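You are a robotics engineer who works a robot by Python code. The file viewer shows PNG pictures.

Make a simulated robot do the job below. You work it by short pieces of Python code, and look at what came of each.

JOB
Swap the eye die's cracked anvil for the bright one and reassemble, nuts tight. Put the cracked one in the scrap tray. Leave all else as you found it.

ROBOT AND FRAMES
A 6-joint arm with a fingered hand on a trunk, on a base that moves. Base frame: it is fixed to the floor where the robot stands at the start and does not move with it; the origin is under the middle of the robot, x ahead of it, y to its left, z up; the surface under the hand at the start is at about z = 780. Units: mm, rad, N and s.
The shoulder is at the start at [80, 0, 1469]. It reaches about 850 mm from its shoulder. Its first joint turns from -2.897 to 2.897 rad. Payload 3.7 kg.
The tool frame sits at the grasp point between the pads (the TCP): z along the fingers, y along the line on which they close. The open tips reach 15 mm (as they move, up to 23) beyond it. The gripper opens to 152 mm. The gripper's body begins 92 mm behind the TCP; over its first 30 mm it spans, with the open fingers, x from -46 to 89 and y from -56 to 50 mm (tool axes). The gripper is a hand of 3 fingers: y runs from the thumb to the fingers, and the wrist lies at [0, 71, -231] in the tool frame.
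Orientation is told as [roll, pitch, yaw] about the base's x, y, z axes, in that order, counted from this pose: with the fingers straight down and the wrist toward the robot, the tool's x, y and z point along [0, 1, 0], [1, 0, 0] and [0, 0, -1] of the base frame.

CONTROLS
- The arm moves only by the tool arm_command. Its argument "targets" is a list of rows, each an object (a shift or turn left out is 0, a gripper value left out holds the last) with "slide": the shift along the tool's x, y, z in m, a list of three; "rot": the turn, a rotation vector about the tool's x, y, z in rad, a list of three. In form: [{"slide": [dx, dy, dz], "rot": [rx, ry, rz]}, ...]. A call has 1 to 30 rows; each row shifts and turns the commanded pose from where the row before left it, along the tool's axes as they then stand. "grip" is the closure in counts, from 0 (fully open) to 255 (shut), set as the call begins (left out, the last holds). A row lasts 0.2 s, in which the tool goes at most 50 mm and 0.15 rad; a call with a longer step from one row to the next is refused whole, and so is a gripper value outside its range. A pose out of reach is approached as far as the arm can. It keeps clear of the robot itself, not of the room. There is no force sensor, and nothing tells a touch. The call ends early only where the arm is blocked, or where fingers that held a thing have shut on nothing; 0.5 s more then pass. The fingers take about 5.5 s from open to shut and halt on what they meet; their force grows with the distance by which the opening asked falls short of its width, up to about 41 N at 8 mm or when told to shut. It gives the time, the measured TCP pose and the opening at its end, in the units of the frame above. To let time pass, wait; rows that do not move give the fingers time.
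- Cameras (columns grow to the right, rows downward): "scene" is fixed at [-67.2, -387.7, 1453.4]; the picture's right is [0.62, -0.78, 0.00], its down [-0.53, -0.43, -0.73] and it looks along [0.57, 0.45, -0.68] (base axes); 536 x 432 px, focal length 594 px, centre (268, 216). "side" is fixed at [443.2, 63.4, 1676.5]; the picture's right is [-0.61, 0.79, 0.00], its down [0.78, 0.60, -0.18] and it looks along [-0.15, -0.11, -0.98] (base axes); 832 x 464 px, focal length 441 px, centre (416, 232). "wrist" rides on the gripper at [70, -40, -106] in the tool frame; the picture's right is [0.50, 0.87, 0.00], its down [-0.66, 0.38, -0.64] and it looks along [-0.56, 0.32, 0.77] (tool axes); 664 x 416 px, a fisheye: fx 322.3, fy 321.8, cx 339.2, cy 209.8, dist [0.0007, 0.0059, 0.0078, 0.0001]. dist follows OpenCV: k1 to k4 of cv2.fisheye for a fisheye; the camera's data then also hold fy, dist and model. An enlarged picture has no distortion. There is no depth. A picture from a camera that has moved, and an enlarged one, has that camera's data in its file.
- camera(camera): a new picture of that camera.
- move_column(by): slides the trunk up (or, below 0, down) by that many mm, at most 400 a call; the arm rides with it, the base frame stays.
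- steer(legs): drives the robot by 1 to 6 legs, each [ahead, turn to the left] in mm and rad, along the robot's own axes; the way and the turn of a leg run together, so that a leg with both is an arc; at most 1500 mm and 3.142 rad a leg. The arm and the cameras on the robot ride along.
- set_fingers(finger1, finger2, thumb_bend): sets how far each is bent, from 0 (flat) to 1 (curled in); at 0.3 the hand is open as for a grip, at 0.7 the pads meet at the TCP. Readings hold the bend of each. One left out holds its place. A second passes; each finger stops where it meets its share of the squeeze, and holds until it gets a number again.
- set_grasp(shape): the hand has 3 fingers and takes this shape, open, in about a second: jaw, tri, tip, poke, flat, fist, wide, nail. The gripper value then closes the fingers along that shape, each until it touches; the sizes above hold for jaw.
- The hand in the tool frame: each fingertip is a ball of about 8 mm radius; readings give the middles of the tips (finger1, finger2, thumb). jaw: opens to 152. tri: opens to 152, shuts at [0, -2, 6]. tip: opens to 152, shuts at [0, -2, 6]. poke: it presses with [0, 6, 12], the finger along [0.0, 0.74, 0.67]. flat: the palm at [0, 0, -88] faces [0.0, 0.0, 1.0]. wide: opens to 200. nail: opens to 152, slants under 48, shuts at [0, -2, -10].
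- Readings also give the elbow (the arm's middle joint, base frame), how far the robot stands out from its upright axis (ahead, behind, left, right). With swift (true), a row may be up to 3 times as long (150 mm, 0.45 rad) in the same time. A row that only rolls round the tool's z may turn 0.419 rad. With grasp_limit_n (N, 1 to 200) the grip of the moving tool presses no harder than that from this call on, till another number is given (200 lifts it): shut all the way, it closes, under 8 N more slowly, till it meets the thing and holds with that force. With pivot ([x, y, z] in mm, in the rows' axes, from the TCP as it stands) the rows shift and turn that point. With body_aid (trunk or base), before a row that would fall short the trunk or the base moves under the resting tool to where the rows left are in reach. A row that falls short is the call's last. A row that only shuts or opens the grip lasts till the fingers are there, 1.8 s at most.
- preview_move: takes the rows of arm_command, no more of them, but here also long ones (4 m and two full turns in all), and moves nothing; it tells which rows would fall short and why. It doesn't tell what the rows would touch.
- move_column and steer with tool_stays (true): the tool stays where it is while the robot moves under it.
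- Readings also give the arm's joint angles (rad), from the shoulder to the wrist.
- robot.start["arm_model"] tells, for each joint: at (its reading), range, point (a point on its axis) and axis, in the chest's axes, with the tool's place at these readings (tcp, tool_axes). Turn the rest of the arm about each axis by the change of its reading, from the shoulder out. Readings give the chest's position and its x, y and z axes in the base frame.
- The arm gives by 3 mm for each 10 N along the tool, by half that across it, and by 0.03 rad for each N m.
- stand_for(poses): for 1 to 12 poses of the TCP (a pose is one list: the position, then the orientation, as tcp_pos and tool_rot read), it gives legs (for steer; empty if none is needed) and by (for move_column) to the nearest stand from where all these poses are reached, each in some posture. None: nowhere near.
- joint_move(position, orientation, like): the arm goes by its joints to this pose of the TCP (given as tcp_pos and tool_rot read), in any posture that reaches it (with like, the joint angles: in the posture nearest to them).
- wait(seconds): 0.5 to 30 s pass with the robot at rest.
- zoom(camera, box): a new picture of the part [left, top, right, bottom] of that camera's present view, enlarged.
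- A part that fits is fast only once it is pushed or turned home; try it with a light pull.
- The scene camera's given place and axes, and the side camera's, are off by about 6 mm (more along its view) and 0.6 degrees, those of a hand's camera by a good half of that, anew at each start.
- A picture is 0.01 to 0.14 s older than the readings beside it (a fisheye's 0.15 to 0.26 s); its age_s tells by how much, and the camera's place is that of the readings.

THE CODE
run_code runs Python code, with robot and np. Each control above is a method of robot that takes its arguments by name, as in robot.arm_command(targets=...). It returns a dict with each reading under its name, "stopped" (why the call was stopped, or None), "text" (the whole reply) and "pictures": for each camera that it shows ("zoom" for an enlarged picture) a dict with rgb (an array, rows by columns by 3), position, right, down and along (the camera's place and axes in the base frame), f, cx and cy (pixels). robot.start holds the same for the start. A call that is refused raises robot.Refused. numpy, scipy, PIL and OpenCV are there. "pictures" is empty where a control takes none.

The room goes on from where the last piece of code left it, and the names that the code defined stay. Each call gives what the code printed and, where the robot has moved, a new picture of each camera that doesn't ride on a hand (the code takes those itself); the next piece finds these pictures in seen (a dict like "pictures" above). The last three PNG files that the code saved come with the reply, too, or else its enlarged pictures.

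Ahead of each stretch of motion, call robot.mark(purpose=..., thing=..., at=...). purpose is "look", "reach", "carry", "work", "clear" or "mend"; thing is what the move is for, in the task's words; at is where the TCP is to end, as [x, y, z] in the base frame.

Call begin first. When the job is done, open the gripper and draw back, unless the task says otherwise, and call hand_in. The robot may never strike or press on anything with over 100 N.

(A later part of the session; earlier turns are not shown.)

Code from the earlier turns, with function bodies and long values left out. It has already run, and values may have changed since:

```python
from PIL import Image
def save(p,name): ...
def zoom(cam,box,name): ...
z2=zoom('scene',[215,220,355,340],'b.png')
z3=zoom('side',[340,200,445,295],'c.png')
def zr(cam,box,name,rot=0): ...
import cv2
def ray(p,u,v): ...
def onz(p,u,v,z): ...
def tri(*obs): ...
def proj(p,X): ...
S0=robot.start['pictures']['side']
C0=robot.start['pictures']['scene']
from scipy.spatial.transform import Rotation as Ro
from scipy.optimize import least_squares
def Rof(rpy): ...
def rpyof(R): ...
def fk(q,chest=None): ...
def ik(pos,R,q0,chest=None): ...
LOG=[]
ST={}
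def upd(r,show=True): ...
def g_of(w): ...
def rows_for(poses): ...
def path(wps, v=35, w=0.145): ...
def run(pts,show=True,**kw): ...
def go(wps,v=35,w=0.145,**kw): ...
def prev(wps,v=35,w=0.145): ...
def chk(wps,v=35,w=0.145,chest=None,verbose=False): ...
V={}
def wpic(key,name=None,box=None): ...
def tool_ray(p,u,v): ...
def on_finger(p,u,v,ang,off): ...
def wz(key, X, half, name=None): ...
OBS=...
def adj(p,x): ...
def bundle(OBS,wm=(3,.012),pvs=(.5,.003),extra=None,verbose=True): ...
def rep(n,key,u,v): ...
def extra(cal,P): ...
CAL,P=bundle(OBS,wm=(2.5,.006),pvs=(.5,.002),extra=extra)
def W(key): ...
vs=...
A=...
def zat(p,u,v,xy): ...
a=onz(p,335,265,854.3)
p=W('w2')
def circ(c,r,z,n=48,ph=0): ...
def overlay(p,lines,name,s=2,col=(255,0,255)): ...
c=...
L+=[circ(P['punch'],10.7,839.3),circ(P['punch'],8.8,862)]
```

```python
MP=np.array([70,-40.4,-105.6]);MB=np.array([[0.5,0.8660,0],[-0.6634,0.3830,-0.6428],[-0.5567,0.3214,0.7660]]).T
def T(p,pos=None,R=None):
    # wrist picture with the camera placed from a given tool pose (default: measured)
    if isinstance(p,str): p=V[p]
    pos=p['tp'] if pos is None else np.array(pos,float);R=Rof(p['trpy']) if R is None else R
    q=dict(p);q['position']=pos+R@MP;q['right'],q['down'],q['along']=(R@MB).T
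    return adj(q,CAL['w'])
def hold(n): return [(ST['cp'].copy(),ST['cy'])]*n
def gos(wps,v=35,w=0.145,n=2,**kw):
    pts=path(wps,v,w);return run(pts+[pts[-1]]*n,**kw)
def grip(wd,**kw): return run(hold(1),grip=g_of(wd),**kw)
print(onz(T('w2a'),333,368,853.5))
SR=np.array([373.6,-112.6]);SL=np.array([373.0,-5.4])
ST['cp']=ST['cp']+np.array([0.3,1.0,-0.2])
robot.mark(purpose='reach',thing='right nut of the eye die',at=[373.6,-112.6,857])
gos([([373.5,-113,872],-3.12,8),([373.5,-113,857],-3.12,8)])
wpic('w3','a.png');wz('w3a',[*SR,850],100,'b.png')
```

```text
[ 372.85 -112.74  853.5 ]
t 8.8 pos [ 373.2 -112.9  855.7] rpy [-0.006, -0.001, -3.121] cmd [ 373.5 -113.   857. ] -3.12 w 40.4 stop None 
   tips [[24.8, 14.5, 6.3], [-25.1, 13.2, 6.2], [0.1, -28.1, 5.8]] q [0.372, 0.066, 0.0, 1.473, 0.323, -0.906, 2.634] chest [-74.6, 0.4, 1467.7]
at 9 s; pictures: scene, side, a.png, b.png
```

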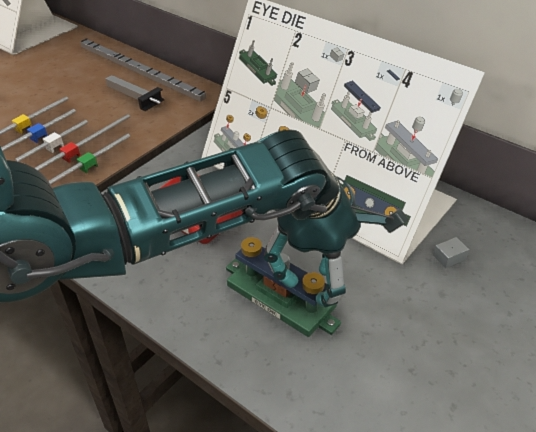

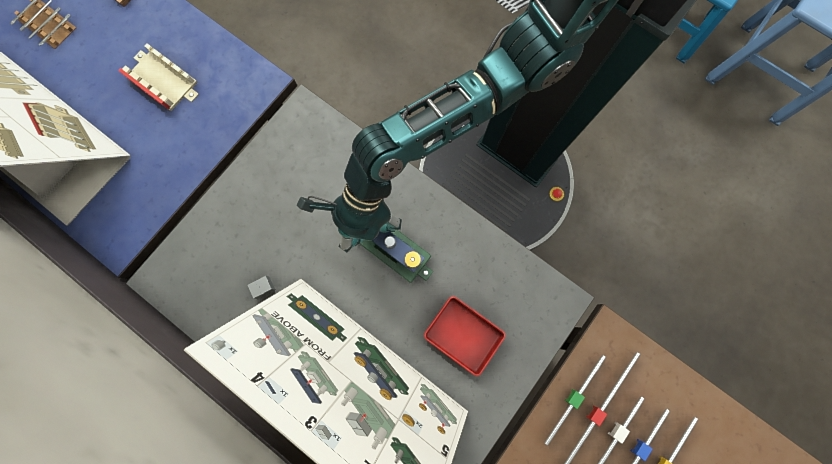

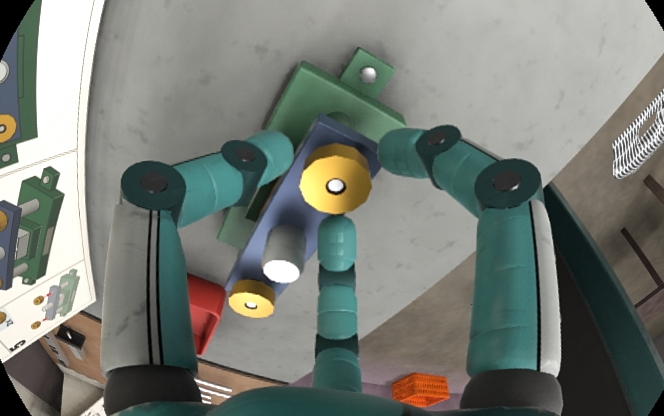

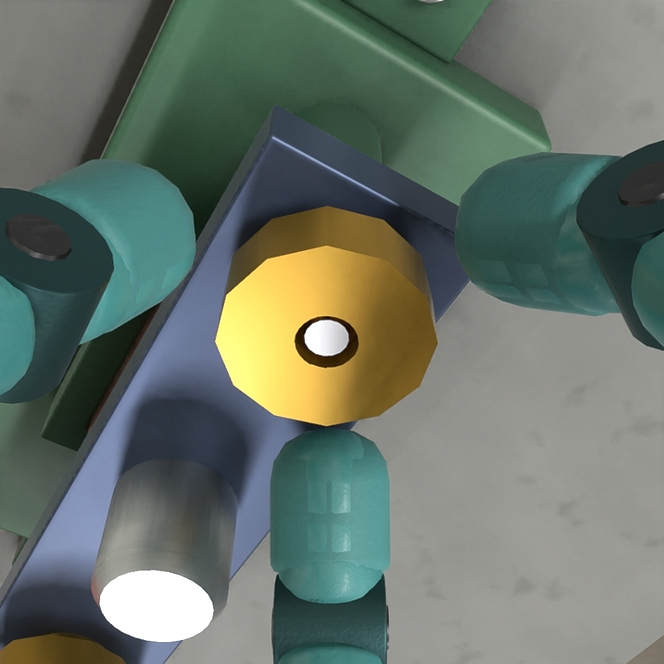

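```python
from scipy.spatial import ConvexHull
from scipy import ndimage as ndi
NR,NH=14.7,10.3
def nut_edge(p,X):
    rgb=cv2.GaussianBlur(p['rgb'],(0,0),0.7).astype(float)
    m=((rgb[...,0]-rgb[...,2])>0.33*rgb[...,0]+4)&(rgb[...,0]>rgb[...,1]*0.98)&(rgb[...,1]>0.55*rgb[...,0])
    m=ndi.binary_fill_holes(ndi.binary_opening(m,iterations=2))
    lab,n=ndi.label(m);uv=proj(p,X)
    cs=ndi.center_of_mass(m,lab,range(1,n+1));ar=ndi.sum(m,lab,range(1,n+1))
    i=np.argmin([np.hypot(c[1]-uv[0],c[0]-uv[1])+(1e4 if a<800 else 0) for c,a in zip(cs,ar)])+1
    c=max(cv2.findContours((lab==i).astype(np.uint8),cv2.RETR_EXTERNAL,cv2.CHAIN_APPROX_NONE)[0],key=len)[:,0]
    teal=(rgb[...,1]>1.3*rgb[...,0])&(rgb[...,2]>1.25*rgb[...,0])&(rgb[...,1]>0.92*rgb[...,2])&(rgb[...,2]>0.85*rgb[...,1])
    teal=ndi.binary_dilation(ndi.binary_opening(teal,iterations=2),iterations=6)
    H,Wd=m.shape
    k=~teal[c[:,1],c[:,0]]&(c[:,0]>1)&(c[:,1]>1)&(c[:,0]<Wd-2)&(c[:,1]<H-2)
    return c[k].astype(float)+0.5
def nut_verts(x,r=None,h=None,tilt=(0,0)):
    r=r or NR;h=h or NH
    a=x[3]+np.arange(12)*np.pi/6
    L=np.r_[np.c_[r*np.cos(a),r*np.sin(a),0*a],np.c_[r*np.cos(a),r*np.sin(a),0*a-h]]
    return L@Ro.from_rotvec([*tilt,0]).as_matrix().T+x[:3]
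def projs(p,X):
    d=np.asarray(X)-p['position'];z=d@p['along']
    return np.c_[p['cx']+p['f']*(d@p['right'])/z,p['cy']+p['f']*(d@p['down'])/z]
def sil_res(p,Xs,E):
    eq=ConvexHull(projs(p,Xs)).equations
    return (E@eq[:,:2].T+eq[:,2]).max(1)+0.4
def fit_nut(p,X,name=None,xy=None):
    E=nut_edge(p,X);best=None
    for ph in (0,.13,.26,.39):
        f=lambda x: np.r_[sil_res(p,nut_verts(x),E),[] if xy is None else np.repeat((x[:2]-xy)*20,100)]
        s=least_squares(f,np.r_[X,ph],loss='soft_l1',x_scale=[1,1,1,.1])
        if best is None or s.cost<best.cost: best=s
    x=best.x
    if name:
        v=nut_verts(x);overlay(p,[v[list(range(12))+[0]],v[list(range(12,24))+[12]]],name,1)
    return np.r_[x[:3],np.degrees(x[3])%30,np.sqrt(np.mean(best.fun[:len(E)]**2)),len(E)]
for k in ('w1a','w2a','w3a'): print(k,fit_nut(T(k),[*SR,854],'a.png'),V[k]['tp'])
print('scene',fit_nut(adj(z2,CAL['c']),[*SR,854],xy=SR),fit_nut(adj(z2,CAL['c']),[*SL,854],xy=SL))
print('side',fit_nut(adj(z3,CAL['s']),[*SR,854]),fit_nut(adj(z3,CAL['s']),[*SL,854]))
print(onz(T('w3a'),327,337.5,853.5))
```

```text
w1a [ 374.38 -113.08  856.81    0.65    3.14  457.  ] [ 377.4 -125.6  890.1]
w2a [ 373.29 -113.39  855.98    0.81    1.77  659.  ] [ 375.5 -110.4  879.8]
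w3a [ 373.37 -113.63  854.16    0.21    1.69  598.  ] [ 373.2 -112.9  855.7]
scene [ 373.6  -112.6   855.04   29.28    0.88  232.  ] [373.    -5.4  854.78   0.48   0.7  215.  ]
side [ 373.59 -112.92  852.98    0.77    0.67  212.  ] [373.54  -4.33 862.84   0.38   0.34 216.  ]
[ 373.57 -114.    853.5 ]
at 9 s; pictures: a.png
```

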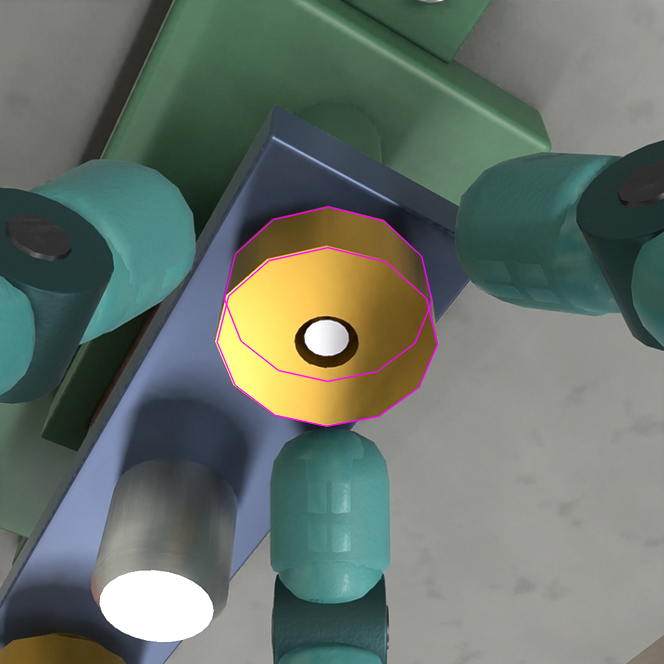

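```python
wps=[([373.5,-113,857.6],-0.05)]
chk(wps);prev(wps)
robot.mark(purpose='work',thing='right nut of the eye die (unscrew)',at=[373.5,-113,857.6])
r=grip(18)
print(r['text'])
if 22<r['grip_width']<32:
    gos(wps,n=1)
    wpic('w4','a.png');wz('w4a',[*SR,850],100,'b.png')
    print(fit_nut(T('w4a'),[*SR,854]))
    q=zr('scene',[255,225,365,315],'c.png')
```

```text
margin 0.055 end q [ 0.26  0.58  0.    0.69 -0.14 -1.95 -0.22]
every row is in reach
fingertips at the last pose, as now bent (base frame): [[388.0, -89.0, 851.0], [385.0, -139.0, 851.0], [343.0, -112.0, 851.0]]
t 10.6 pos [ 373.5 -113.2  855.1] rpy [-0.007, 0.001, -3.119] cmd [ 373.5 -113.   857. ] -3.12 w 26.1 stop None 
   tips [[16.7, 9.7, 4.7], [-16.7, 8.9, 5.3], [0.1, -18.6, 4.7]] q [0.372, 0.066, 0.0, 1.471, 0.325, -0.904, 2.63] chest [-72.6, 1.1, 1468.2]
clock: 10.6
tcp_pos: [373.5, -113.2, 855.1]
tool_rot: [-0.007, 0.001, -3.119]
grip_width: 26.1
shape: jaw
bend: [0.64, 0.65, 0.63]
fingertips: [[16.7, 9.7, 4.7], [-16.7, 8.9, 5.3], [0.1, -18.6, 4.7]]
joint angles: [0.372, 0.066, 0.0, 1.471, 0.325, -0.904, 2.63]
elbow: [59.5, -20.1, 1132.6]
joints allow a turn about the tool's z of: [0.175, -5.76]
trunk travel left (down, up): [-829.0, 11.0]
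robot x, y, heading: [-76.9, -0.9, 0.003]
stands out: [514.0, 268.0, 304.0, 304.0]
chest position: [-72.6, 1.1, 1468.2]
chest axes: [[1.0, 0.0001, -0.0005], [-0.0001, 1.0, 0.0], [0.0005, 0.0, 1.0]]
t 15.7 pos [ 371.9 -114.1  856.3] rpy [0.005, 0.002, -0.048] cmd [ 373.5 -113.   857.6] -0.05 w 26.1 stop None 
   tips [[16.7, 9.7, 4.7], [-16.7, 8.9, 5.3], [0.1, -18.6, 4.7]] q [0.262, 0.576, 0.0, 0.681, -0.145, -1.941, -0.218] chest [-73.3, -0.2, 1467.9]
[ 371.66 -112.81  856.72   21.66    5.78  326.  ]
at 16 s; pictures: scene, side, a.png, b.png, c.png
```

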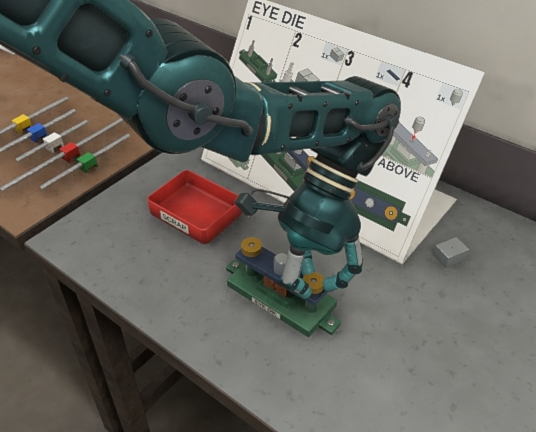

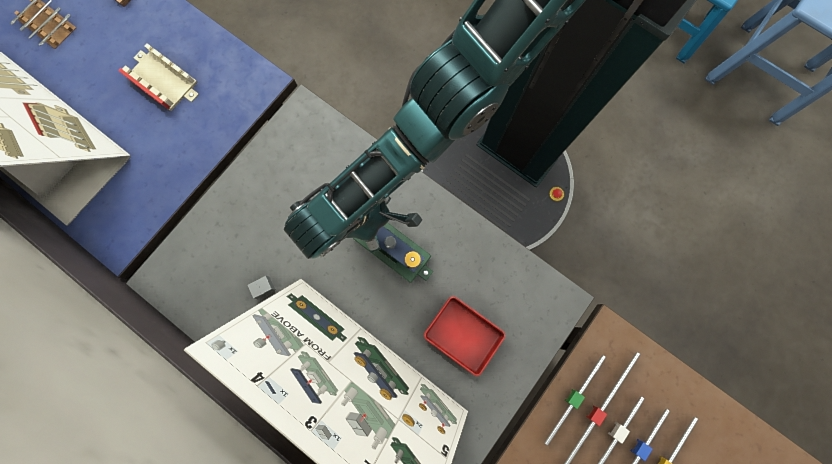

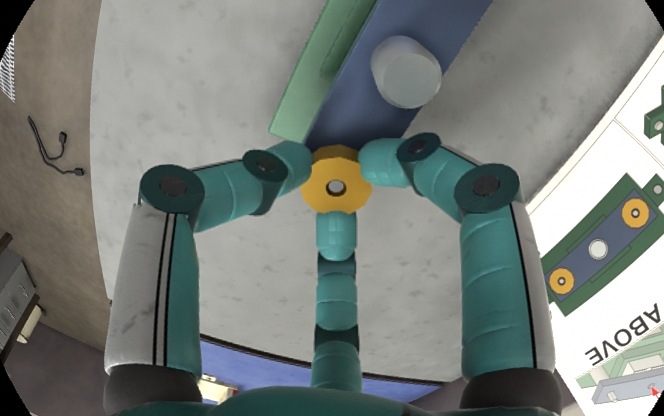

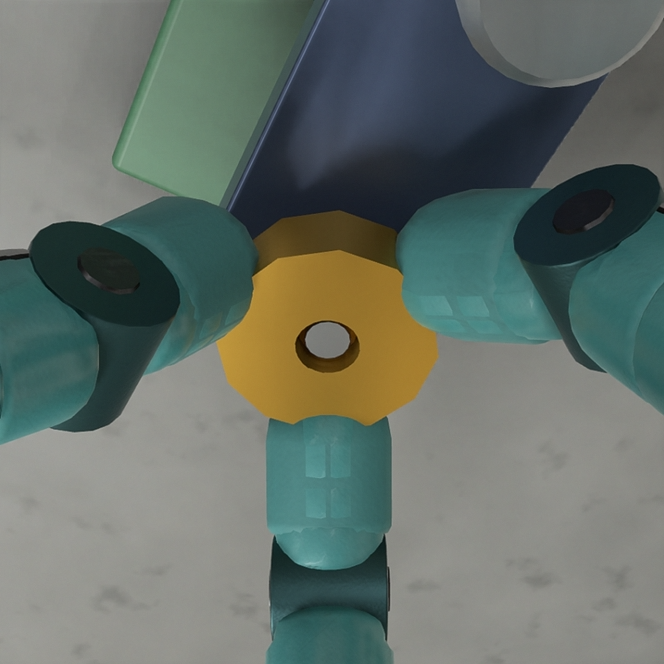

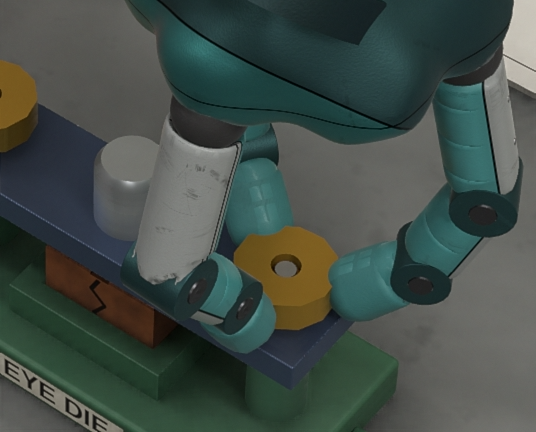

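```python
def rows_for(poses):
    p,R=ST['cp'].copy(),ST['cR'].copy();rows=[]
    for pn,Rn in poses:
        rows.append({'slide':[round(float(v),7) for v in R.T@(pn-p)/1000],'rot':[round(float(v),7) for v in Ro.from_matrix(R.T@Rn).as_rotvec()]})
        p,R=pn,Rn
    return rows
def cz(cam,X,half,name=None):
    base=C0 if cam=='scene' else S0;k='c' if cam=='scene' else 's'
    u,v=proj(adj(base,CAL[k]),X);u=int(round(u));v=int(round(v))
    p=robot.zoom(camera=cam,box=[u-half,v-half,u+half,v+half])['pictures']['zoom']
    if name: save(p,name)
    return adj(p,CAL[k])
def hole_uv(p,X,rad=4.25):
    # centre of the nut's bore, by the step from bright top face to darker bore
    Y=cv2.GaussianBlur(p['rgb'],(0,0),0.8).astype(float);Y=Y[...,0]-Y[...,2]
    c0=proj(p,X);a=projs(p,circ(X,rad-.35,X[2]))-c0;b=projs(p,circ(X,rad+.35,X[2]))-c0;d=projs(p,circ(X,rad+2,X[2]))-c0
    def sm(o,c): return ndi.map_coordinates(Y,[o[:,1]+c[1]-.5,o[:,0]+c[0]-.5],order=1)
    def sc(c): return np.mean(np.clip(sm(b,c)-sm(a,c),-20,35))+0.1*np.min(sm(d,c))
    k=np.abs(b).max()*1.2
    g=[c0+[i,j] for i in np.arange(-k,k,1.5) for j in np.arange(-k,k,1.5)];c=max(g,key=sc)
    g=[c+[i,j] for i in np.arange(-1.5,1.6,.15) for j in np.arange(-1.5,1.6,.15)];c=max(g,key=sc)
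    return c,sc(c)
def nut_z(S,zg,name=None):
    p=cz('scene',[*S,858],32,name);c,s=hole_uv(p,[*S,zg]);x=zat(p,*c,S)
    ST['last']=p
    return x[2],round(float((x[:2]-S)@p['right'][:2]),2),round(s,1)
p=adj(z2,CAL['c'])
for S in (SR,SL):
    c,s=hole_uv(p,[*S,854.5]);print('start',zat(p,*c,S),s)
print('now',nut_z(SR,855))
def turn_pts(y1,z1,rate=0.25,first=False):
    # roll about the tool axis; the height change goes with the slow first or last row
    p0=ST['cp'].copy();y0=ST['cy'];sg=np.sign(y1-y0);p1=np.array([p0[0],p0[1],z1])
    n=int(np.ceil((abs(y1-y0)-0.28)/rate));pm=p1 if first else p0
    return [(pm,y) for y in np.linspace(y0+sg*.14,y1-sg*.14,n+1)]+[(p1,y1)]
HIST=[]
def stroke_out(S,ya,yb,zn,lead=1.6,F=14):
    r=grip(36,show=False)
    if r['stopped']: return None
    r=run(turn_pts(ya,zn+2.3),show=False)
    if r['stopped']: return None
    pa=ST['p'].copy()
    r=grip(18,show=False,grasp_limit_n=F)
    if r['stopped']: return None
    r=run(turn_pts(yb,zn+2.3+lead),show=False)
    if r['stopped']: return None
    z=nut_z(S,zn+0.7,'a.png');HIST.append(z[0])
    print('t',r['clock'],'start',pa,'end',ST['p'],r['tool_rot'],'cmd z',round(ST['cp'][2],1),'w',r['grip_width'],'nut',np.round(z,2))
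    return z[0]
zn=855.0
for i in range(2):
    z=stroke_out(SR,-3.19,-0.05,zn)
    if z is None: break
    zn+=0.63
wz('w5a',[*SR,850],100,'b.png')
```

```text
start [ 373.45 -112.36  854.69] 39.81684559047294
start [372.81  -5.18 854.56] 36.7112748086993
now (np.float64(855.4136182536373), -0.21, np.float64(36.3))
t 25.4 start [ 372.7 -113.3  857. ] end [ 371.8 -112.4  858. ] [0.005, 0.003, -0.048] cmd z 858.9 w 25.6 nut [856.03  -0.18  35.4 ]
t 34.4 start [ 373.4 -113.7  855.9] end [ 373.1 -112.9  857.3] [0.006, 0.0, -0.048] cmd z 859.5 w 24.9 nut [856.62  -0.21  34.9 ]
at 34 s; pictures: scene, side, a.png, b.png
```

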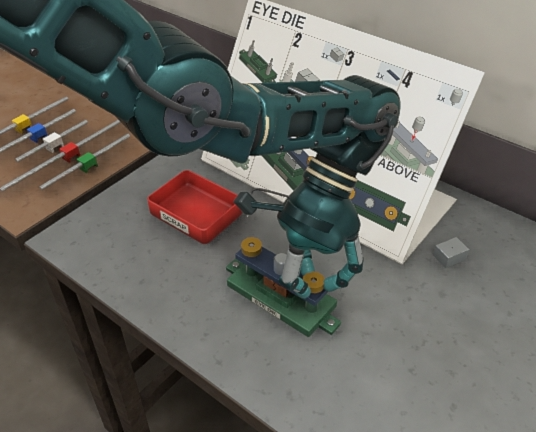

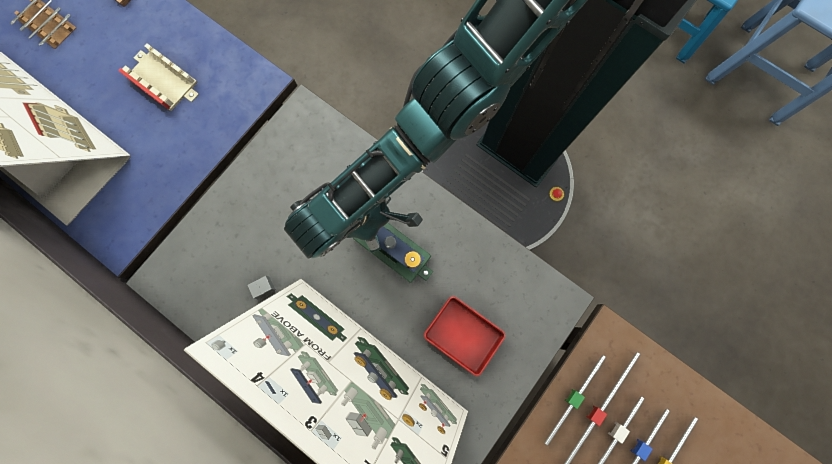

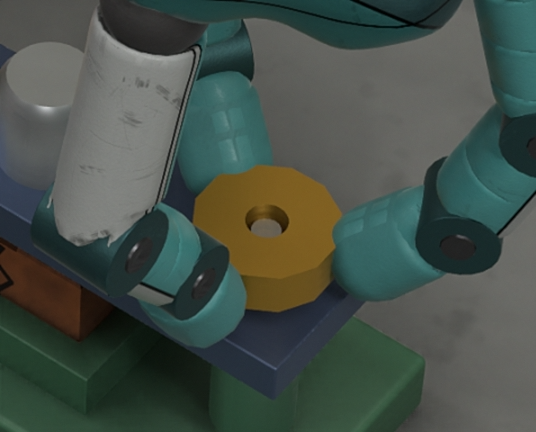

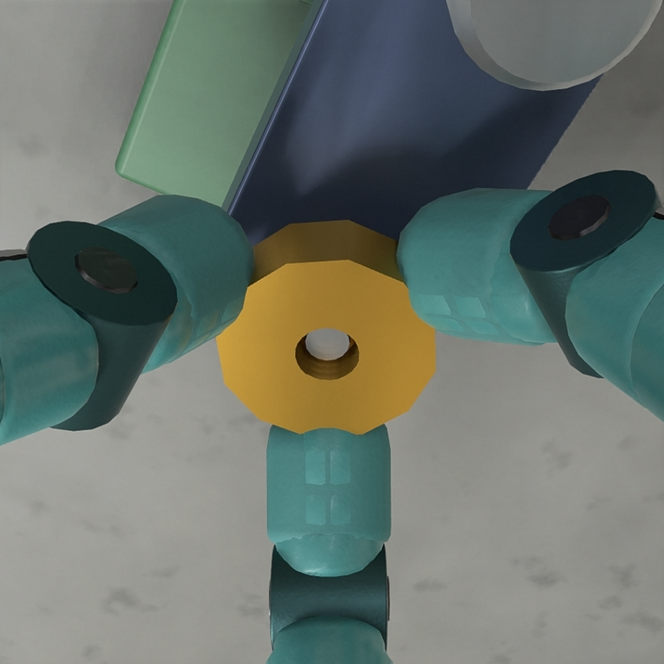

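```python
for l in LOG[3:]: print(l[0],l[3]-l[1],round(l[2],2),l[4][:2]*1000,round(l[4][2]-l[2],3),l[5])
def resync(k=0.4):
    ST['cp']=ST['cp']+k*(ST['p']-ST['cp'])
def turn_pts(y1,p1,rate=0.25,first=True):
    p0=ST['cp'].copy();y0=ST['cy'];sg=np.sign(y1-y0);p1=np.array(p1,float)
    n=int(np.ceil((abs(y1-y0)-0.28)/rate));pm=p1 if first else p0
    return [(pm,y) for y in np.linspace(y0+sg*.14,y1-sg*.14,n+1)]+[(p1,y1)]
def stroke_out(S,ya,yb,zn,lead=1.8,F=14,meas=None):
    r=grip(36,show=False)
    if r['stopped']: return None
    resync(.3)
    r=run(turn_pts(ya,[*S,zn+1.3]),show=False)
    if r['stopped']: return None
    pa=ST['p']-ST['cp']
    r=grip(18,show=False,grasp_limit_n=F)
    if r['stopped']: return None
    r=run(turn_pts(yb,ST['cp']+[0,0,lead]),show=False)
    if r['stopped']: return None
    z=(meas or nut_z)(S,zn+0.7,'a.png');HIST.append(z[0])
    print('t',r['clock'],'start err',pa,'end err',ST['p']-ST['cp'],r['tool_rot'],'cmd z',round(ST['cp'][2],1),'w',r['grip_width'],'q6',ST['q'][5],'nut',np.round(z,2))
    ST['cp']=ST['cp']+.3*pa
    return z[0]
zn=856.62
for i in range(4):
    z=stroke_out(SR,-3.19,-0.05,zn)
    if z is None: break
    d=z-zn;zn=z
    if not 0.4<d<0.95: print('odd rise',d);break
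```

```text
7.5 [ 0.5  1.6 -0.2] -3.12 [2. 6.] 0.002 40.4
8.8 [-0.3  0.1 -1.3] -3.12 [-6. -1.] -0.001 40.4
10.6 [ 0.  -0.2 -1.9] -3.12 [-7.  1.] 0.001 26.1
15.7 [-1.6 -1.1 -1.3] -0.05 [5. 2.] 0.002 26.1
17.6 [-1.   0.  -0.6] -0.05 [3. 1.] -0.001 35.1
20.9 [-0.8 -0.3 -0.3] -3.19 [-1.  0.] 6.284 34.9
22.2 [-1.2  0.  -1.8] -3.19 [-2. -3.] 6.287 26.1
25.4 [-1.7  0.6 -0.9] -0.05 [5. 3.] 0.002 25.6
26.5 [-1.  -1.2 -0.7] -0.05 [3. 5.] -0.003 33.8
29.8 [-0.1  -0.7  -2.03] -3.19 [-2. -2.] 6.279 34.4
31.1 [-0.6  -0.9  -2.53] -3.19 [ 0. -4.] 6.287 25.1
34.4 [-0.4   0.1  -2.23] -0.05 [6. 0.] 0.002 24.9
t 43.5 start err [ 0.9   0.4  -0.32] end err [-1.6  -1.2  -2.62] [0.003, 0.002, -0.048] cmd z 859.7 w 25.6 q6 -1.951 nut [857.26  -0.23  34.  ]
t 53.3 start err [-0.3  -1.4  -1.16] end err [-0.4   0.2  -0.86] [0.005, 0.007, -0.047] cmd z 860.4 w 25.6 q6 -1.958 nut [857.86  -0.2   31.7 ]
t 62.8 start err [-0.6  -1.    0.54] end err [-0.4  -1.2  -0.76] [0.011, 0.005, -0.05] cmd z 861.0 w 26.8 q6 -1.963 nut [858.46  -0.2   29.1 ]
t 71.8 start err [-0.6   0.2  -0.06] end err [-0.9   0.    0.84] [0.006, 0.003, -0.05] cmd z 861.6 w 26.9 q6 -1.977 nut [861.94  -0.91  30.6 ]
odd rise 3.48275415008834
at 72 s; pictures: scene, side, a.png
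```

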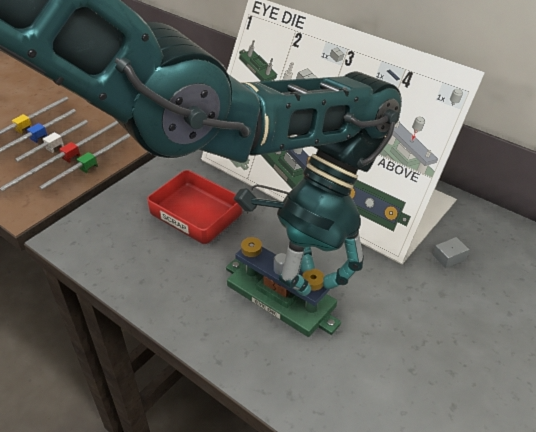

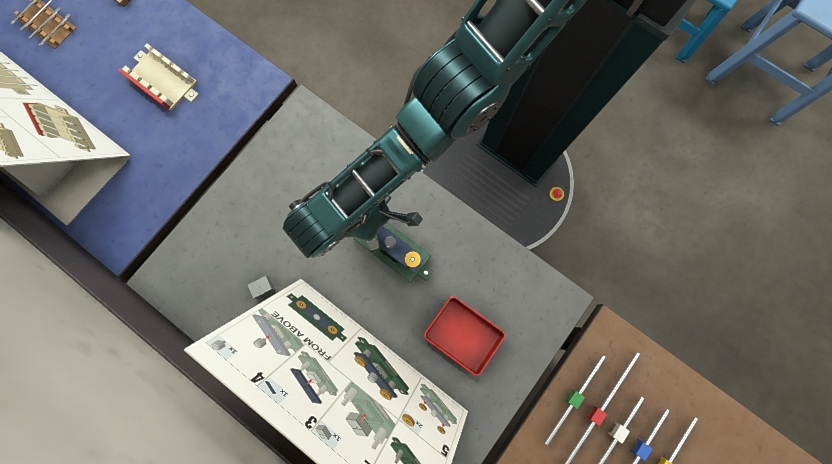

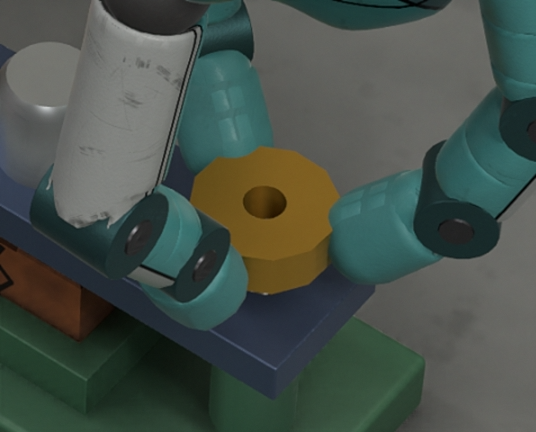

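```python
NA=np.array([335.,-215.]);NB=np.array([335.,-295.]);TZ=781.5
robot.mark(purpose='carry',thing='right nut of the eye die',at=[*NB,798])
p0=ST['p'].copy();c0=ST['ch'].copy()
r=upd(robot.move_column(by=10))
print(r['text'])
ST['cp']=ST['cp']+[0,0,10]
print(nut_z(SR,871.5,'a.png'))
wz('w6a',[*SR,866],100,'b.png')
for yw in (0.8,1.2,1.6):
    print(yw);chk([([*SR,885],0.5),([345,-215,880],yw),([*NB,840],yw),([*NB,797],yw)])
```

```text
t 72.6 pos [ 374.4 -112.   872.5] rpy [-0.002, -0.002, -0.053] cmd [ 373.42 -112.54  861.54] -0.05 w 26.9 stop None 
   tips [[17.9, 10.4, 4.4], [-17.4, 10.0, 5.3], [1.0, -20.5, 6.5]] q [0.258, 0.565, 0.0, 0.719, -0.143, -1.967, -0.215] chest [-74.8, 0.6, 1478.5]
clock: 72.6
tcp_pos: [374.4, -112.0, 872.5]
tool_rot: [-0.002, -0.002, -0.053]
grip_width: 26.9
shape: jaw
bend: [0.64, 0.64, 0.63]
fingertips: [[17.9, 10.4, 4.4], [-17.4, 10.0, 5.3], [1.0, -20.5, 6.5]]
joint angles: [0.258, 0.565, 0.0, 0.719, -0.143, -1.967, -0.215]
elbow: [210.4, -53.9, 1210.2]
trunk travel left (down, up): [-839.0, 1.0]
robot x, y, heading: [-76.9, -0.9, 0.003]
stands out: [576.0, 268.0, 304.0, 304.0]
chest position: [-74.8, 0.6, 1478.5]
chest axes: [[1.0, 0.0003, -0.0001], [-0.0003, 1.0, -0.0001], [0.0001, 0.0001, 1.0]]
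(np.float64(872.9570727058067), -1.33, np.float64(34.1))
0.8
   [ 335. -295.  840.] 0.8 [ 0.57  0.73  0.    0.24 -0.73 -1.23 -1.03] 0.9 0.2
   [ 335.  -295.   818.5] 0.8 [ 0.58  0.7   0.    0.24 -0.75 -1.17 -0.99] 11.6 0.2
   [ 335. -295.  797.] 0.8 [ 0.58  0.67  0.    0.24 -0.76 -1.11 -0.96] 23.0 0.2
margin 0.024 end q [ 0.58  0.67  0.    0.24 -0.76 -1.11 -0.96]
1.2
   [ 335. -295.  797.] 1.2 [ 0.58  0.64  0.    0.24 -0.9  -0.91 -1.19] 8.8 0.2
margin 0.024 end q [ 0.58  0.64  0.    0.24 -0.9  -0.91 -1.19]
1.6
margin 0.024 end q [ 0.6   0.5   0.    0.52 -0.85 -0.76 -1.64]
at 73 s; pictures: scene, side, a.png, b.png
```

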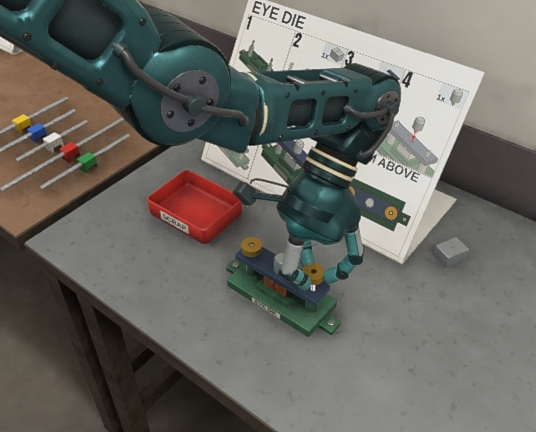

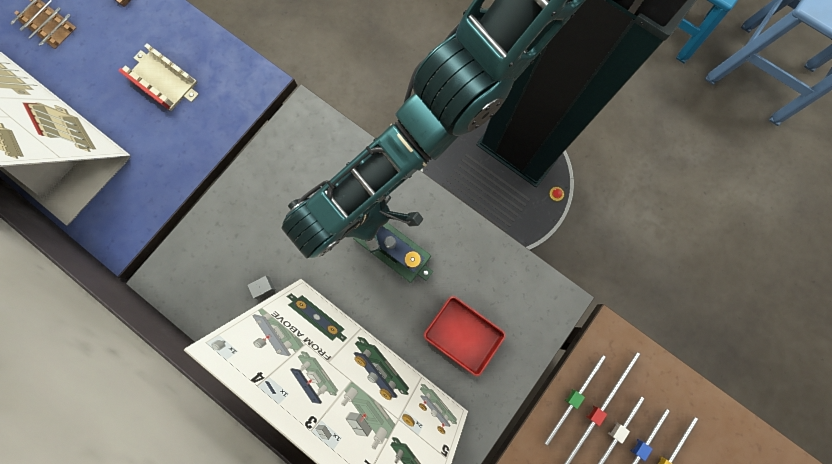

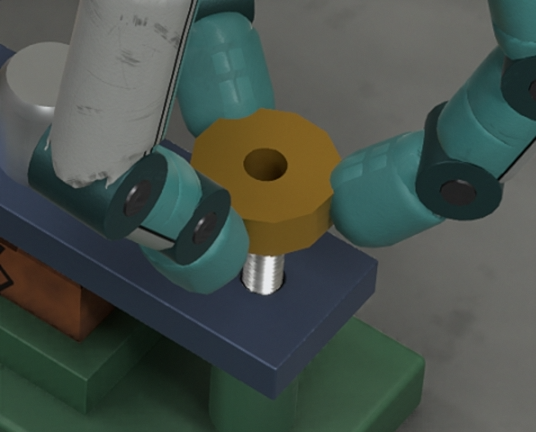

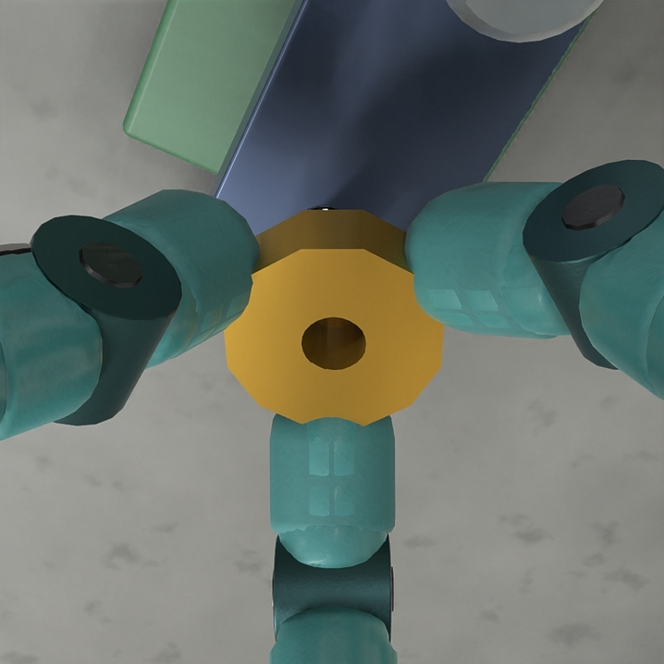

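```python
p=adj(z2,CAL['c'])
print('table',zat(p,354,421.5,P['baNR']),zat(p,454,309,P['baFR']))
NA=np.array([300.,-205.]);NB=np.array([300.,-285.])
wps=[([*SR,877],0.09),([345,-170,880],0.6),([312,-255,850],1.15),([*NB,820],1.4),([*NB,804],1.4,10)]
chk(wps);prev(wps)
robot.mark(purpose='carry',thing='right nut of the eye die',at=[*NB,799])
gos(wps,n=1)
p=cz('scene',[*NB,800],32,'a.png');c,s=hole_uv(p,[*NB,804]);print(zat(p,*c,ST['p']),s)
wz('w7a',[*NB,800],100,'b.png')
```

```text
table [ 340.2  -132.85  782.84] [ 407.66 -132.63  784.19]
margin 0.016 end q [ 0.61  0.34  0.    0.83 -0.77 -0.99 -1.63]
every row is in reach
fingertips at the last pose, as now bent (base frame): [[284.0, -272.0, 800.0], [318.0, -278.0, 800.0], [297.0, -305.0, 799.0]]
t 75.9 pos [ 300.5 -286.   804. ] rpy [-0.001, 0.0, 1.4] cmd [ 300. -285.  804.] 1.4 w 26.9 stop None 
   tips [[18.2, 11.2, 6.7], [-17.4, 10.0, 5.3], [1.0, -20.5, 6.5]] q [0.611, 0.339, 0.0, 0.836, -0.771, -0.99, -1.632] chest [-75.1, 0.3, 1478.5]
Traceback (most recent call last):
  File "code28", line 9, in <module>
    p=cz('scene',[*NB,800],32,'a.png');c,s=hole_uv(p,[*NB,804]);print(zat(p,*c,ST['p']),s)
  File "code25", line 11, in cz
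    p=robot.zoom(camera=cam,box=[u-half,v-half,u+half,v+half])['pictures']['zoom']
      ~~~~~~~~~~^^^^^^^^^^^^^^^^^^^^^^^^^^^^^^^^^^^^^^^^^^^^^^
Refused: 449 is not a number from 0 to 432
at 76 s; pictures: scene, side
```

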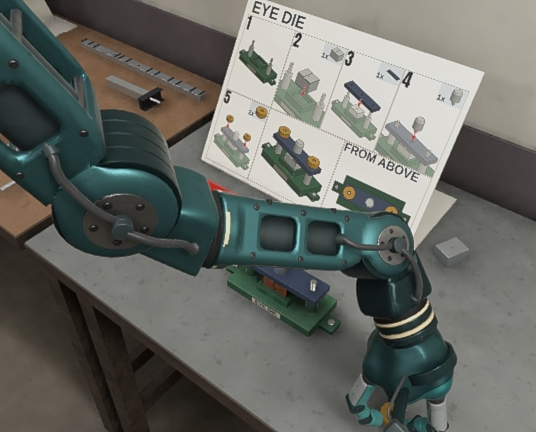

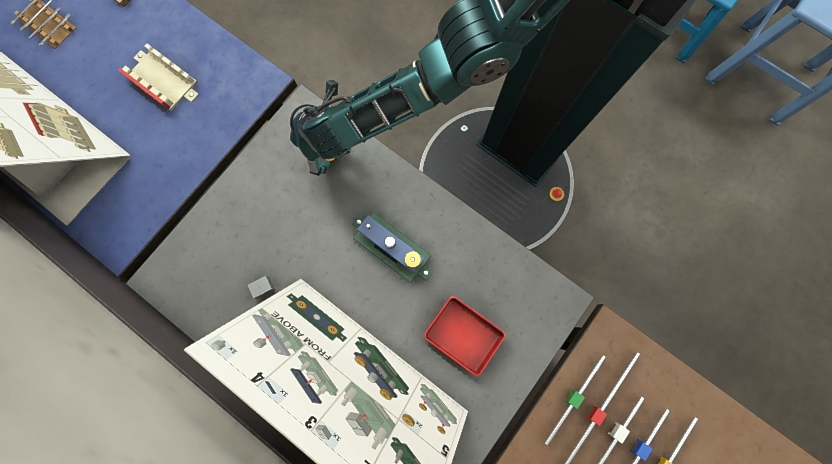

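```python
def cz(cam,X,half,name=None):
    base=C0 if cam=='scene' else S0;k='c' if cam=='scene' else 's'
    H,Wd=base['rgb'].shape[:2]
    u,v=proj(adj(base,CAL[k]),X);u=int(np.clip(round(u),half,Wd-half));v=int(np.clip(round(v),half,H-half))
    p=robot.zoom(camera=cam,box=[u-half,v-half,u+half,v+half])['pictures']['zoom']
    if name: save(p,name)
    return adj(p,CAL[k])
TZ=783
sd1=cz('side',[*SR,845],20,'c.png')
go([([*NB,798],1.4,3)])
wz('w7a',[*NB,795],100,'a.png')
robot.mark(purpose='clear',thing='right nut of the eye die',at=[*NB,830])
grip(40)
wz('w7b',[*NB,795],100,'b.png')
print(fit_nut(T('w7b'),[*NB,798]))
wps=[([*NB,825],1.4,14),([320,-200,880],1.25),([*SL,888],0.9),([*SL,880],0.6)]
chk(wps+[([*SL,872],0.25),([*SL,866],-0.1),([*SL,856],-0.15)],verbose=True)
```

```text
t 76.8 pos [ 300.2 -286.7  797.8] rpy [0.0, 0.0, 1.4] cmd [ 300. -285.  798.] 1.4 w 26.5 stop None 
   tips [[18.2, 11.2, 6.7], [-17.0, 10.6, 6.4], [1.0, -20.5, 6.5]] q [0.611, 0.358, 0.0, 0.777, -0.791, -0.96, -1.597] chest [-74.8, 0.3, 1478.5]
t 78.0 pos [ 300.1 -286.7  798. ] rpy [0.0, 0.0, 1.4] cmd [ 300. -285.  798.] 1.4 w 40.4 stop None 
   tips [[23.7, 14.4, 5.5], [-24.0, 14.1, 5.8], [-0.1, -27.7, 6.1]] q [0.611, 0.356, 0.0, 0.778, -0.791, -0.962, -1.599] chest [-74.9, 0.4, 1478.5]
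[ 297.95 -286.58  796.8     5.64    1.3   593.  ]
   [ 300.  -285.   811.5] 1.4 [ 0.61  0.33  0.    0.89 -0.75 -1.02 -1.67] 0.0 0.854
   [ 300. -285.  825.] 1.4 [ 0.61  0.3   0.    0.99 -0.72 -1.07 -1.72] 0.0 0.936
   [ 306.67 -256.67  843.33] 1.35 [ 0.54  0.25  0.    1.14 -0.71 -1.23 -1.69] 0.0 0.779
   [ 313.33 -228.33  861.67] 1.3 [ 0.46  0.22  0.    1.26 -0.7  -1.38 -1.65] 0.0 0.631
   [ 320. -200.  880.] 1.25 [ 0.38  0.2   0.    1.35 -0.7  -1.52 -1.6 ] 0.0 0.488
   [ 328.83 -167.57  881.33] 1.19 [ 0.28  0.2   0.    1.35 -0.7  -1.62 -1.49] 0.0 0.389
   [ 337.67 -135.13  882.67] 1.13 [ 0.19  0.22  0.    1.33 -0.68 -1.71 -1.37] 0.0 0.295
   [ 346.5 -102.7  884. ] 1.07 [ 0.11  0.24  0.    1.3  -0.66 -1.8  -1.25] 0.0 0.21
   [355.33 -70.27 885.33] 1.02 [ 0.03  0.28  0.    1.26 -0.62 -1.87 -1.13] 0.0 0.135
   [364.17 -37.83 886.67] 0.96 [-0.05  0.32  0.    1.2  -0.57 -1.93 -1.  ] 0.0 0.073
   [373.   -5.4 888. ] 0.9 [-0.12  0.37  0.    1.12 -0.52 -1.98 -0.87] 0.0 0.027
   [373.    -5.4  885.33] 0.8 [-0.11  0.39  0.    1.08 -0.47 -2.   -0.77] 0.0 0.006
   [373.    -5.4  882.67] 0.7 [-0.09  0.41  0.    1.04 -0.42 -2.02 -0.68] 0.0 -0.011
   [373.   -5.4 880. ] 0.6 [-0.08  0.43  0.    1.   -0.36 -2.03 -0.58] 0.0 -0.022
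   [373.    -5.4  877.33] 0.48 [-0.06  0.45  0.    0.96 -0.3  -2.04 -0.47] 0.0 -0.032
   [373.    -5.4  874.67] 0.37 [-0.04  0.46  0.    0.92 -0.23 -2.04 -0.36] 0.0 -0.036
   [373.   -5.4 872. ] 0.25 [-0.03  0.48  0.    0.88 -0.16 -2.04 -0.25] 0.0 -0.034
   [373.   -5.4 870. ] 0.13 [-0.01  0.49  0.    0.86 -0.09 -2.04 -0.14] 0.0 -0.03
   [373.   -5.4 868. ] 0.02 [ 0.01  0.49  0.    0.84 -0.02 -2.03 -0.03] 0.0 -0.022
   [373.   -5.4 866. ] -0.1 [ 0.03  0.5   0.    0.82  0.05 -2.02  0.08] 0.0 -0.01
   [373.   -5.4 856. ] -0.15 [ 0.04  0.52  0.    0.75  0.08 -1.96  0.12] 0.0 0.05
margin -0.036 end q [ 0.04  0.52  0.    0.75  0.08 -1.96  0.12]
at 78 s; pictures: scene, side, c.png, a.png, b.png
```

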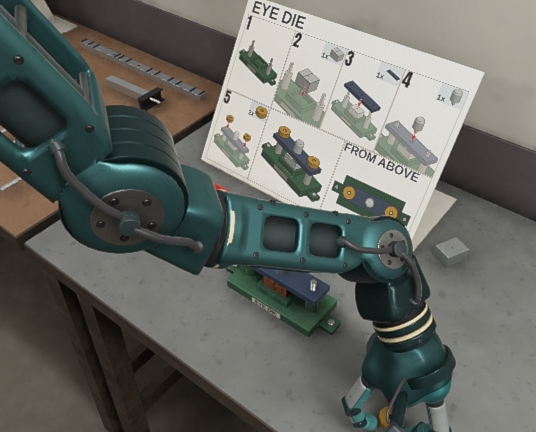

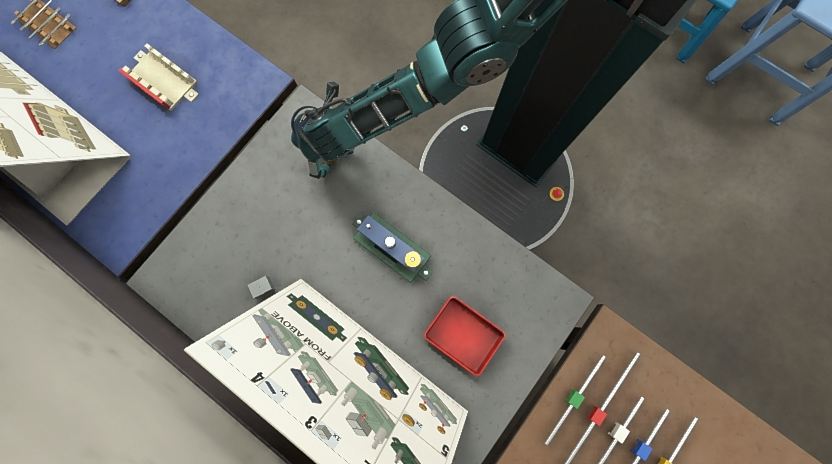

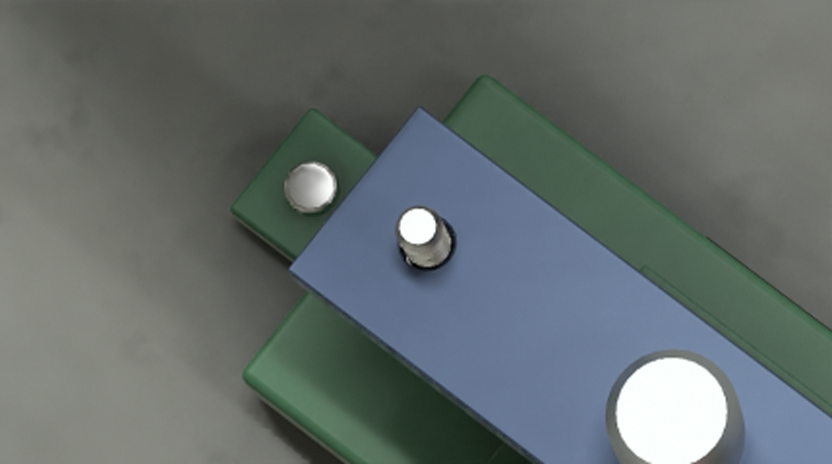

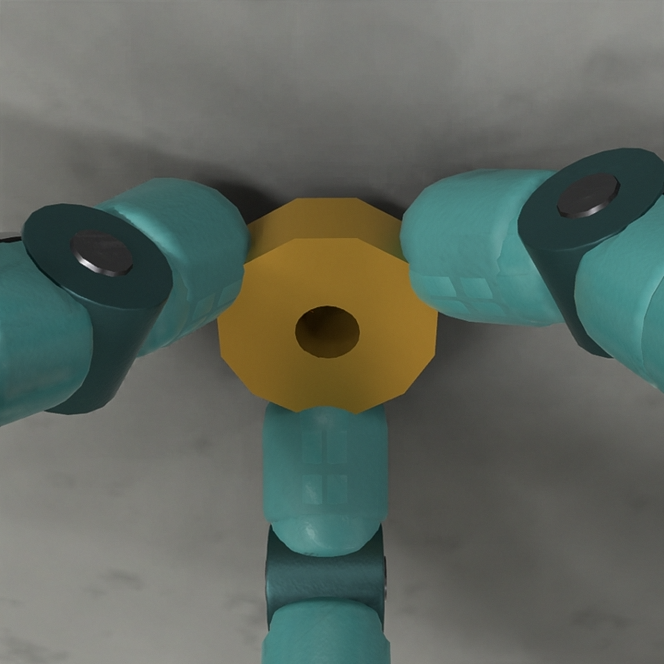

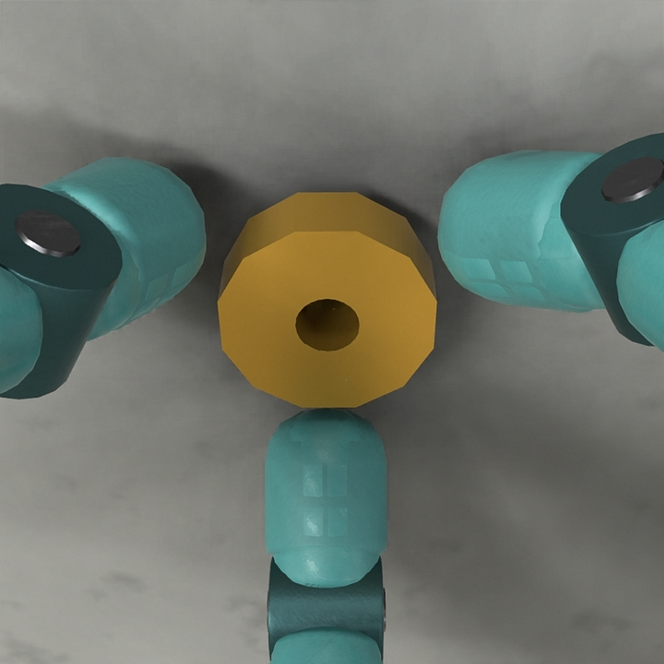

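```python
TZ=781
resync(.5)
wps=[([*NB,825],1.4,14),([320,-200,882],1.25),([366,-25,886],1.05),([*SL,882],0.95),([*SL,876],0.85,6)]
chk(wps)
robot.mark(purpose='reach',thing='left nut of the eye die',at=[*SL,856])
gos(wps,grip=g_of(38))
wz('w8a',[*SL,850],100,'a.png')
print(fit_nut(T('w8a'),[*SL,854.5]))
c,s=hole_uv(T('w8a'),[*SL,854.6]);print(onz(T('w8a'),*c,854.6),s)
chk([([*SL,856],0.4,7),([*SL,856],-0.05),([*SL,858],2.95)])
```

```text
margin 0.058 end q [-0.11  0.39  0.    1.04 -0.48 -1.95 -0.8 ]
t 81.4 pos [371.9  -4.  875.9] rpy [-0.003, -0.001, 0.85] cmd [373.   -5.4 876. ] 0.85 w 38.3 stop None 
   tips [[23.7, 14.4, 5.5], [-24.0, 14.1, 5.8], [0.8, -26.9, 6.1]] q [-0.119, 0.386, 0.0, 1.054, -0.483, -1.953, -0.798] chest [-75.0, 0.8, 1478.5]
[371.85  -4.02 854.41   0.16   2.7  558.  ]
[371.58  -4.   854.6 ] 38.60460290074694
margin 0.047 end q [-0.02  0.01  0.    1.5  -0.19 -0.84 -2.85]
at 81 s; pictures: scene, side, a.png
```

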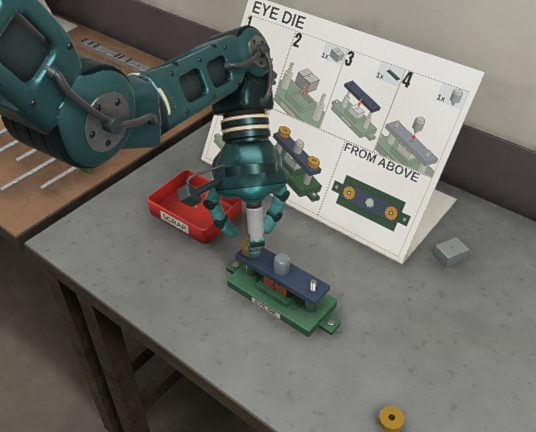

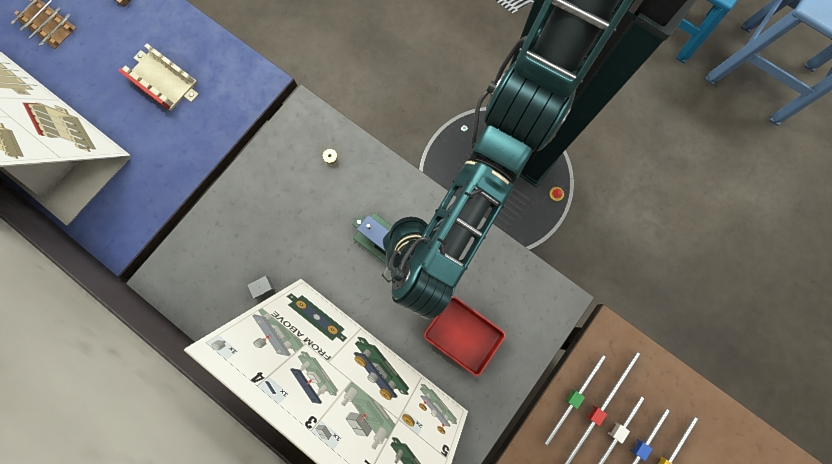

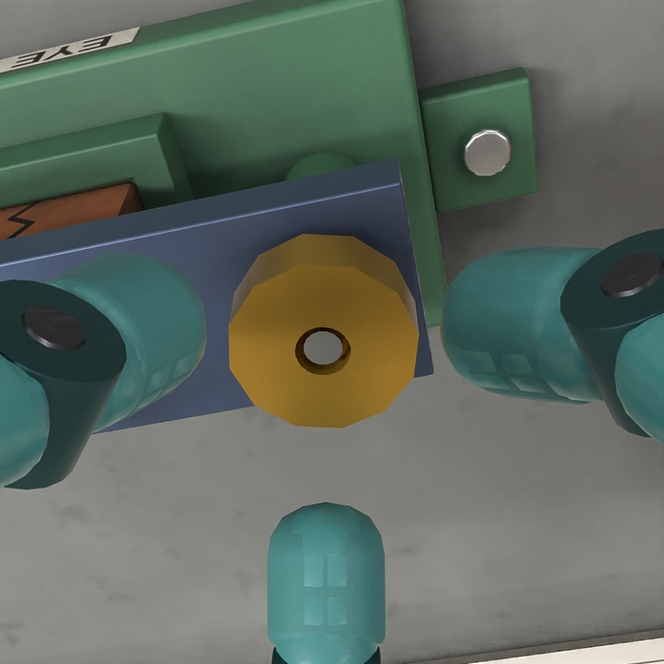

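```python
SL0=SL.copy();SL=np.array([372.4,-4.7]);ST['cp'][:2]=SL
pts=path([([*SL,856.3],0.45,7),([*SL,856.3],-0.05)])
run(pts)
robot.mark(purpose='work',thing='left nut of the eye die (unscrew)',at=[*SL,857])
r=grip(18,grasp_limit_n=40)
if 22<r['grip_width']<32:
    pts=turn_pts(3.0,ST['cp']+[0,0,0.8],rate=0.2)
    run(pts)
    wz('w9a',[*SL,850],100,'b.png')
    print(nut_z(SL0,855.2,'a.png'))
```

```text
t 83.1 pos [373.2  -4.6 856.5] rpy [-0.008, 0.001, -0.051] cmd [372.4  -4.7 856.3] -0.05 w 38.3 stop None 
   tips [[23.7, 14.4, 5.5], [-24.0, 14.1, 5.8], [0.8, -26.9, 6.1]] q [0.014, 0.52, 0.0, 0.742, 0.019, -1.962, 0.04] chest [-75.0, 0.3, 1478.5]
t 84.9 pos [372.   -5.2 856.6] rpy [-0.005, 0.004, -0.05] cmd [372.4  -4.7 856.3] -0.05 w 26.7 stop None 
   tips [[15.6, 9.4, 4.9], [-17.9, 10.0, 5.0], [0.2, -19.6, 4.9]] q [0.016, 0.518, 0.0, 0.744, 0.019, -1.962, 0.037] chest [-74.3, 0.5, 1478.4]
t 88.4 pos [372.8  -5.6 856.5] rpy [0.004, -0.004, 3.008] cmd [372.4  -4.7 857.1] 3.0 w 26.9 stop None 
   tips [[15.6, 9.4, 4.9], [-17.3, 10.6, 4.6], [0.0, -18.9, 5.4]] q [-0.017, 0.01, 0.0, 1.499, -0.134, -0.827, -2.937] chest [-75.3, -0.6, 1479.1]
(np.float64(855.1014536201345), -0.32, np.float64(9.4))
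at 88 s; pictures: scene, side, b.png, a.png
```

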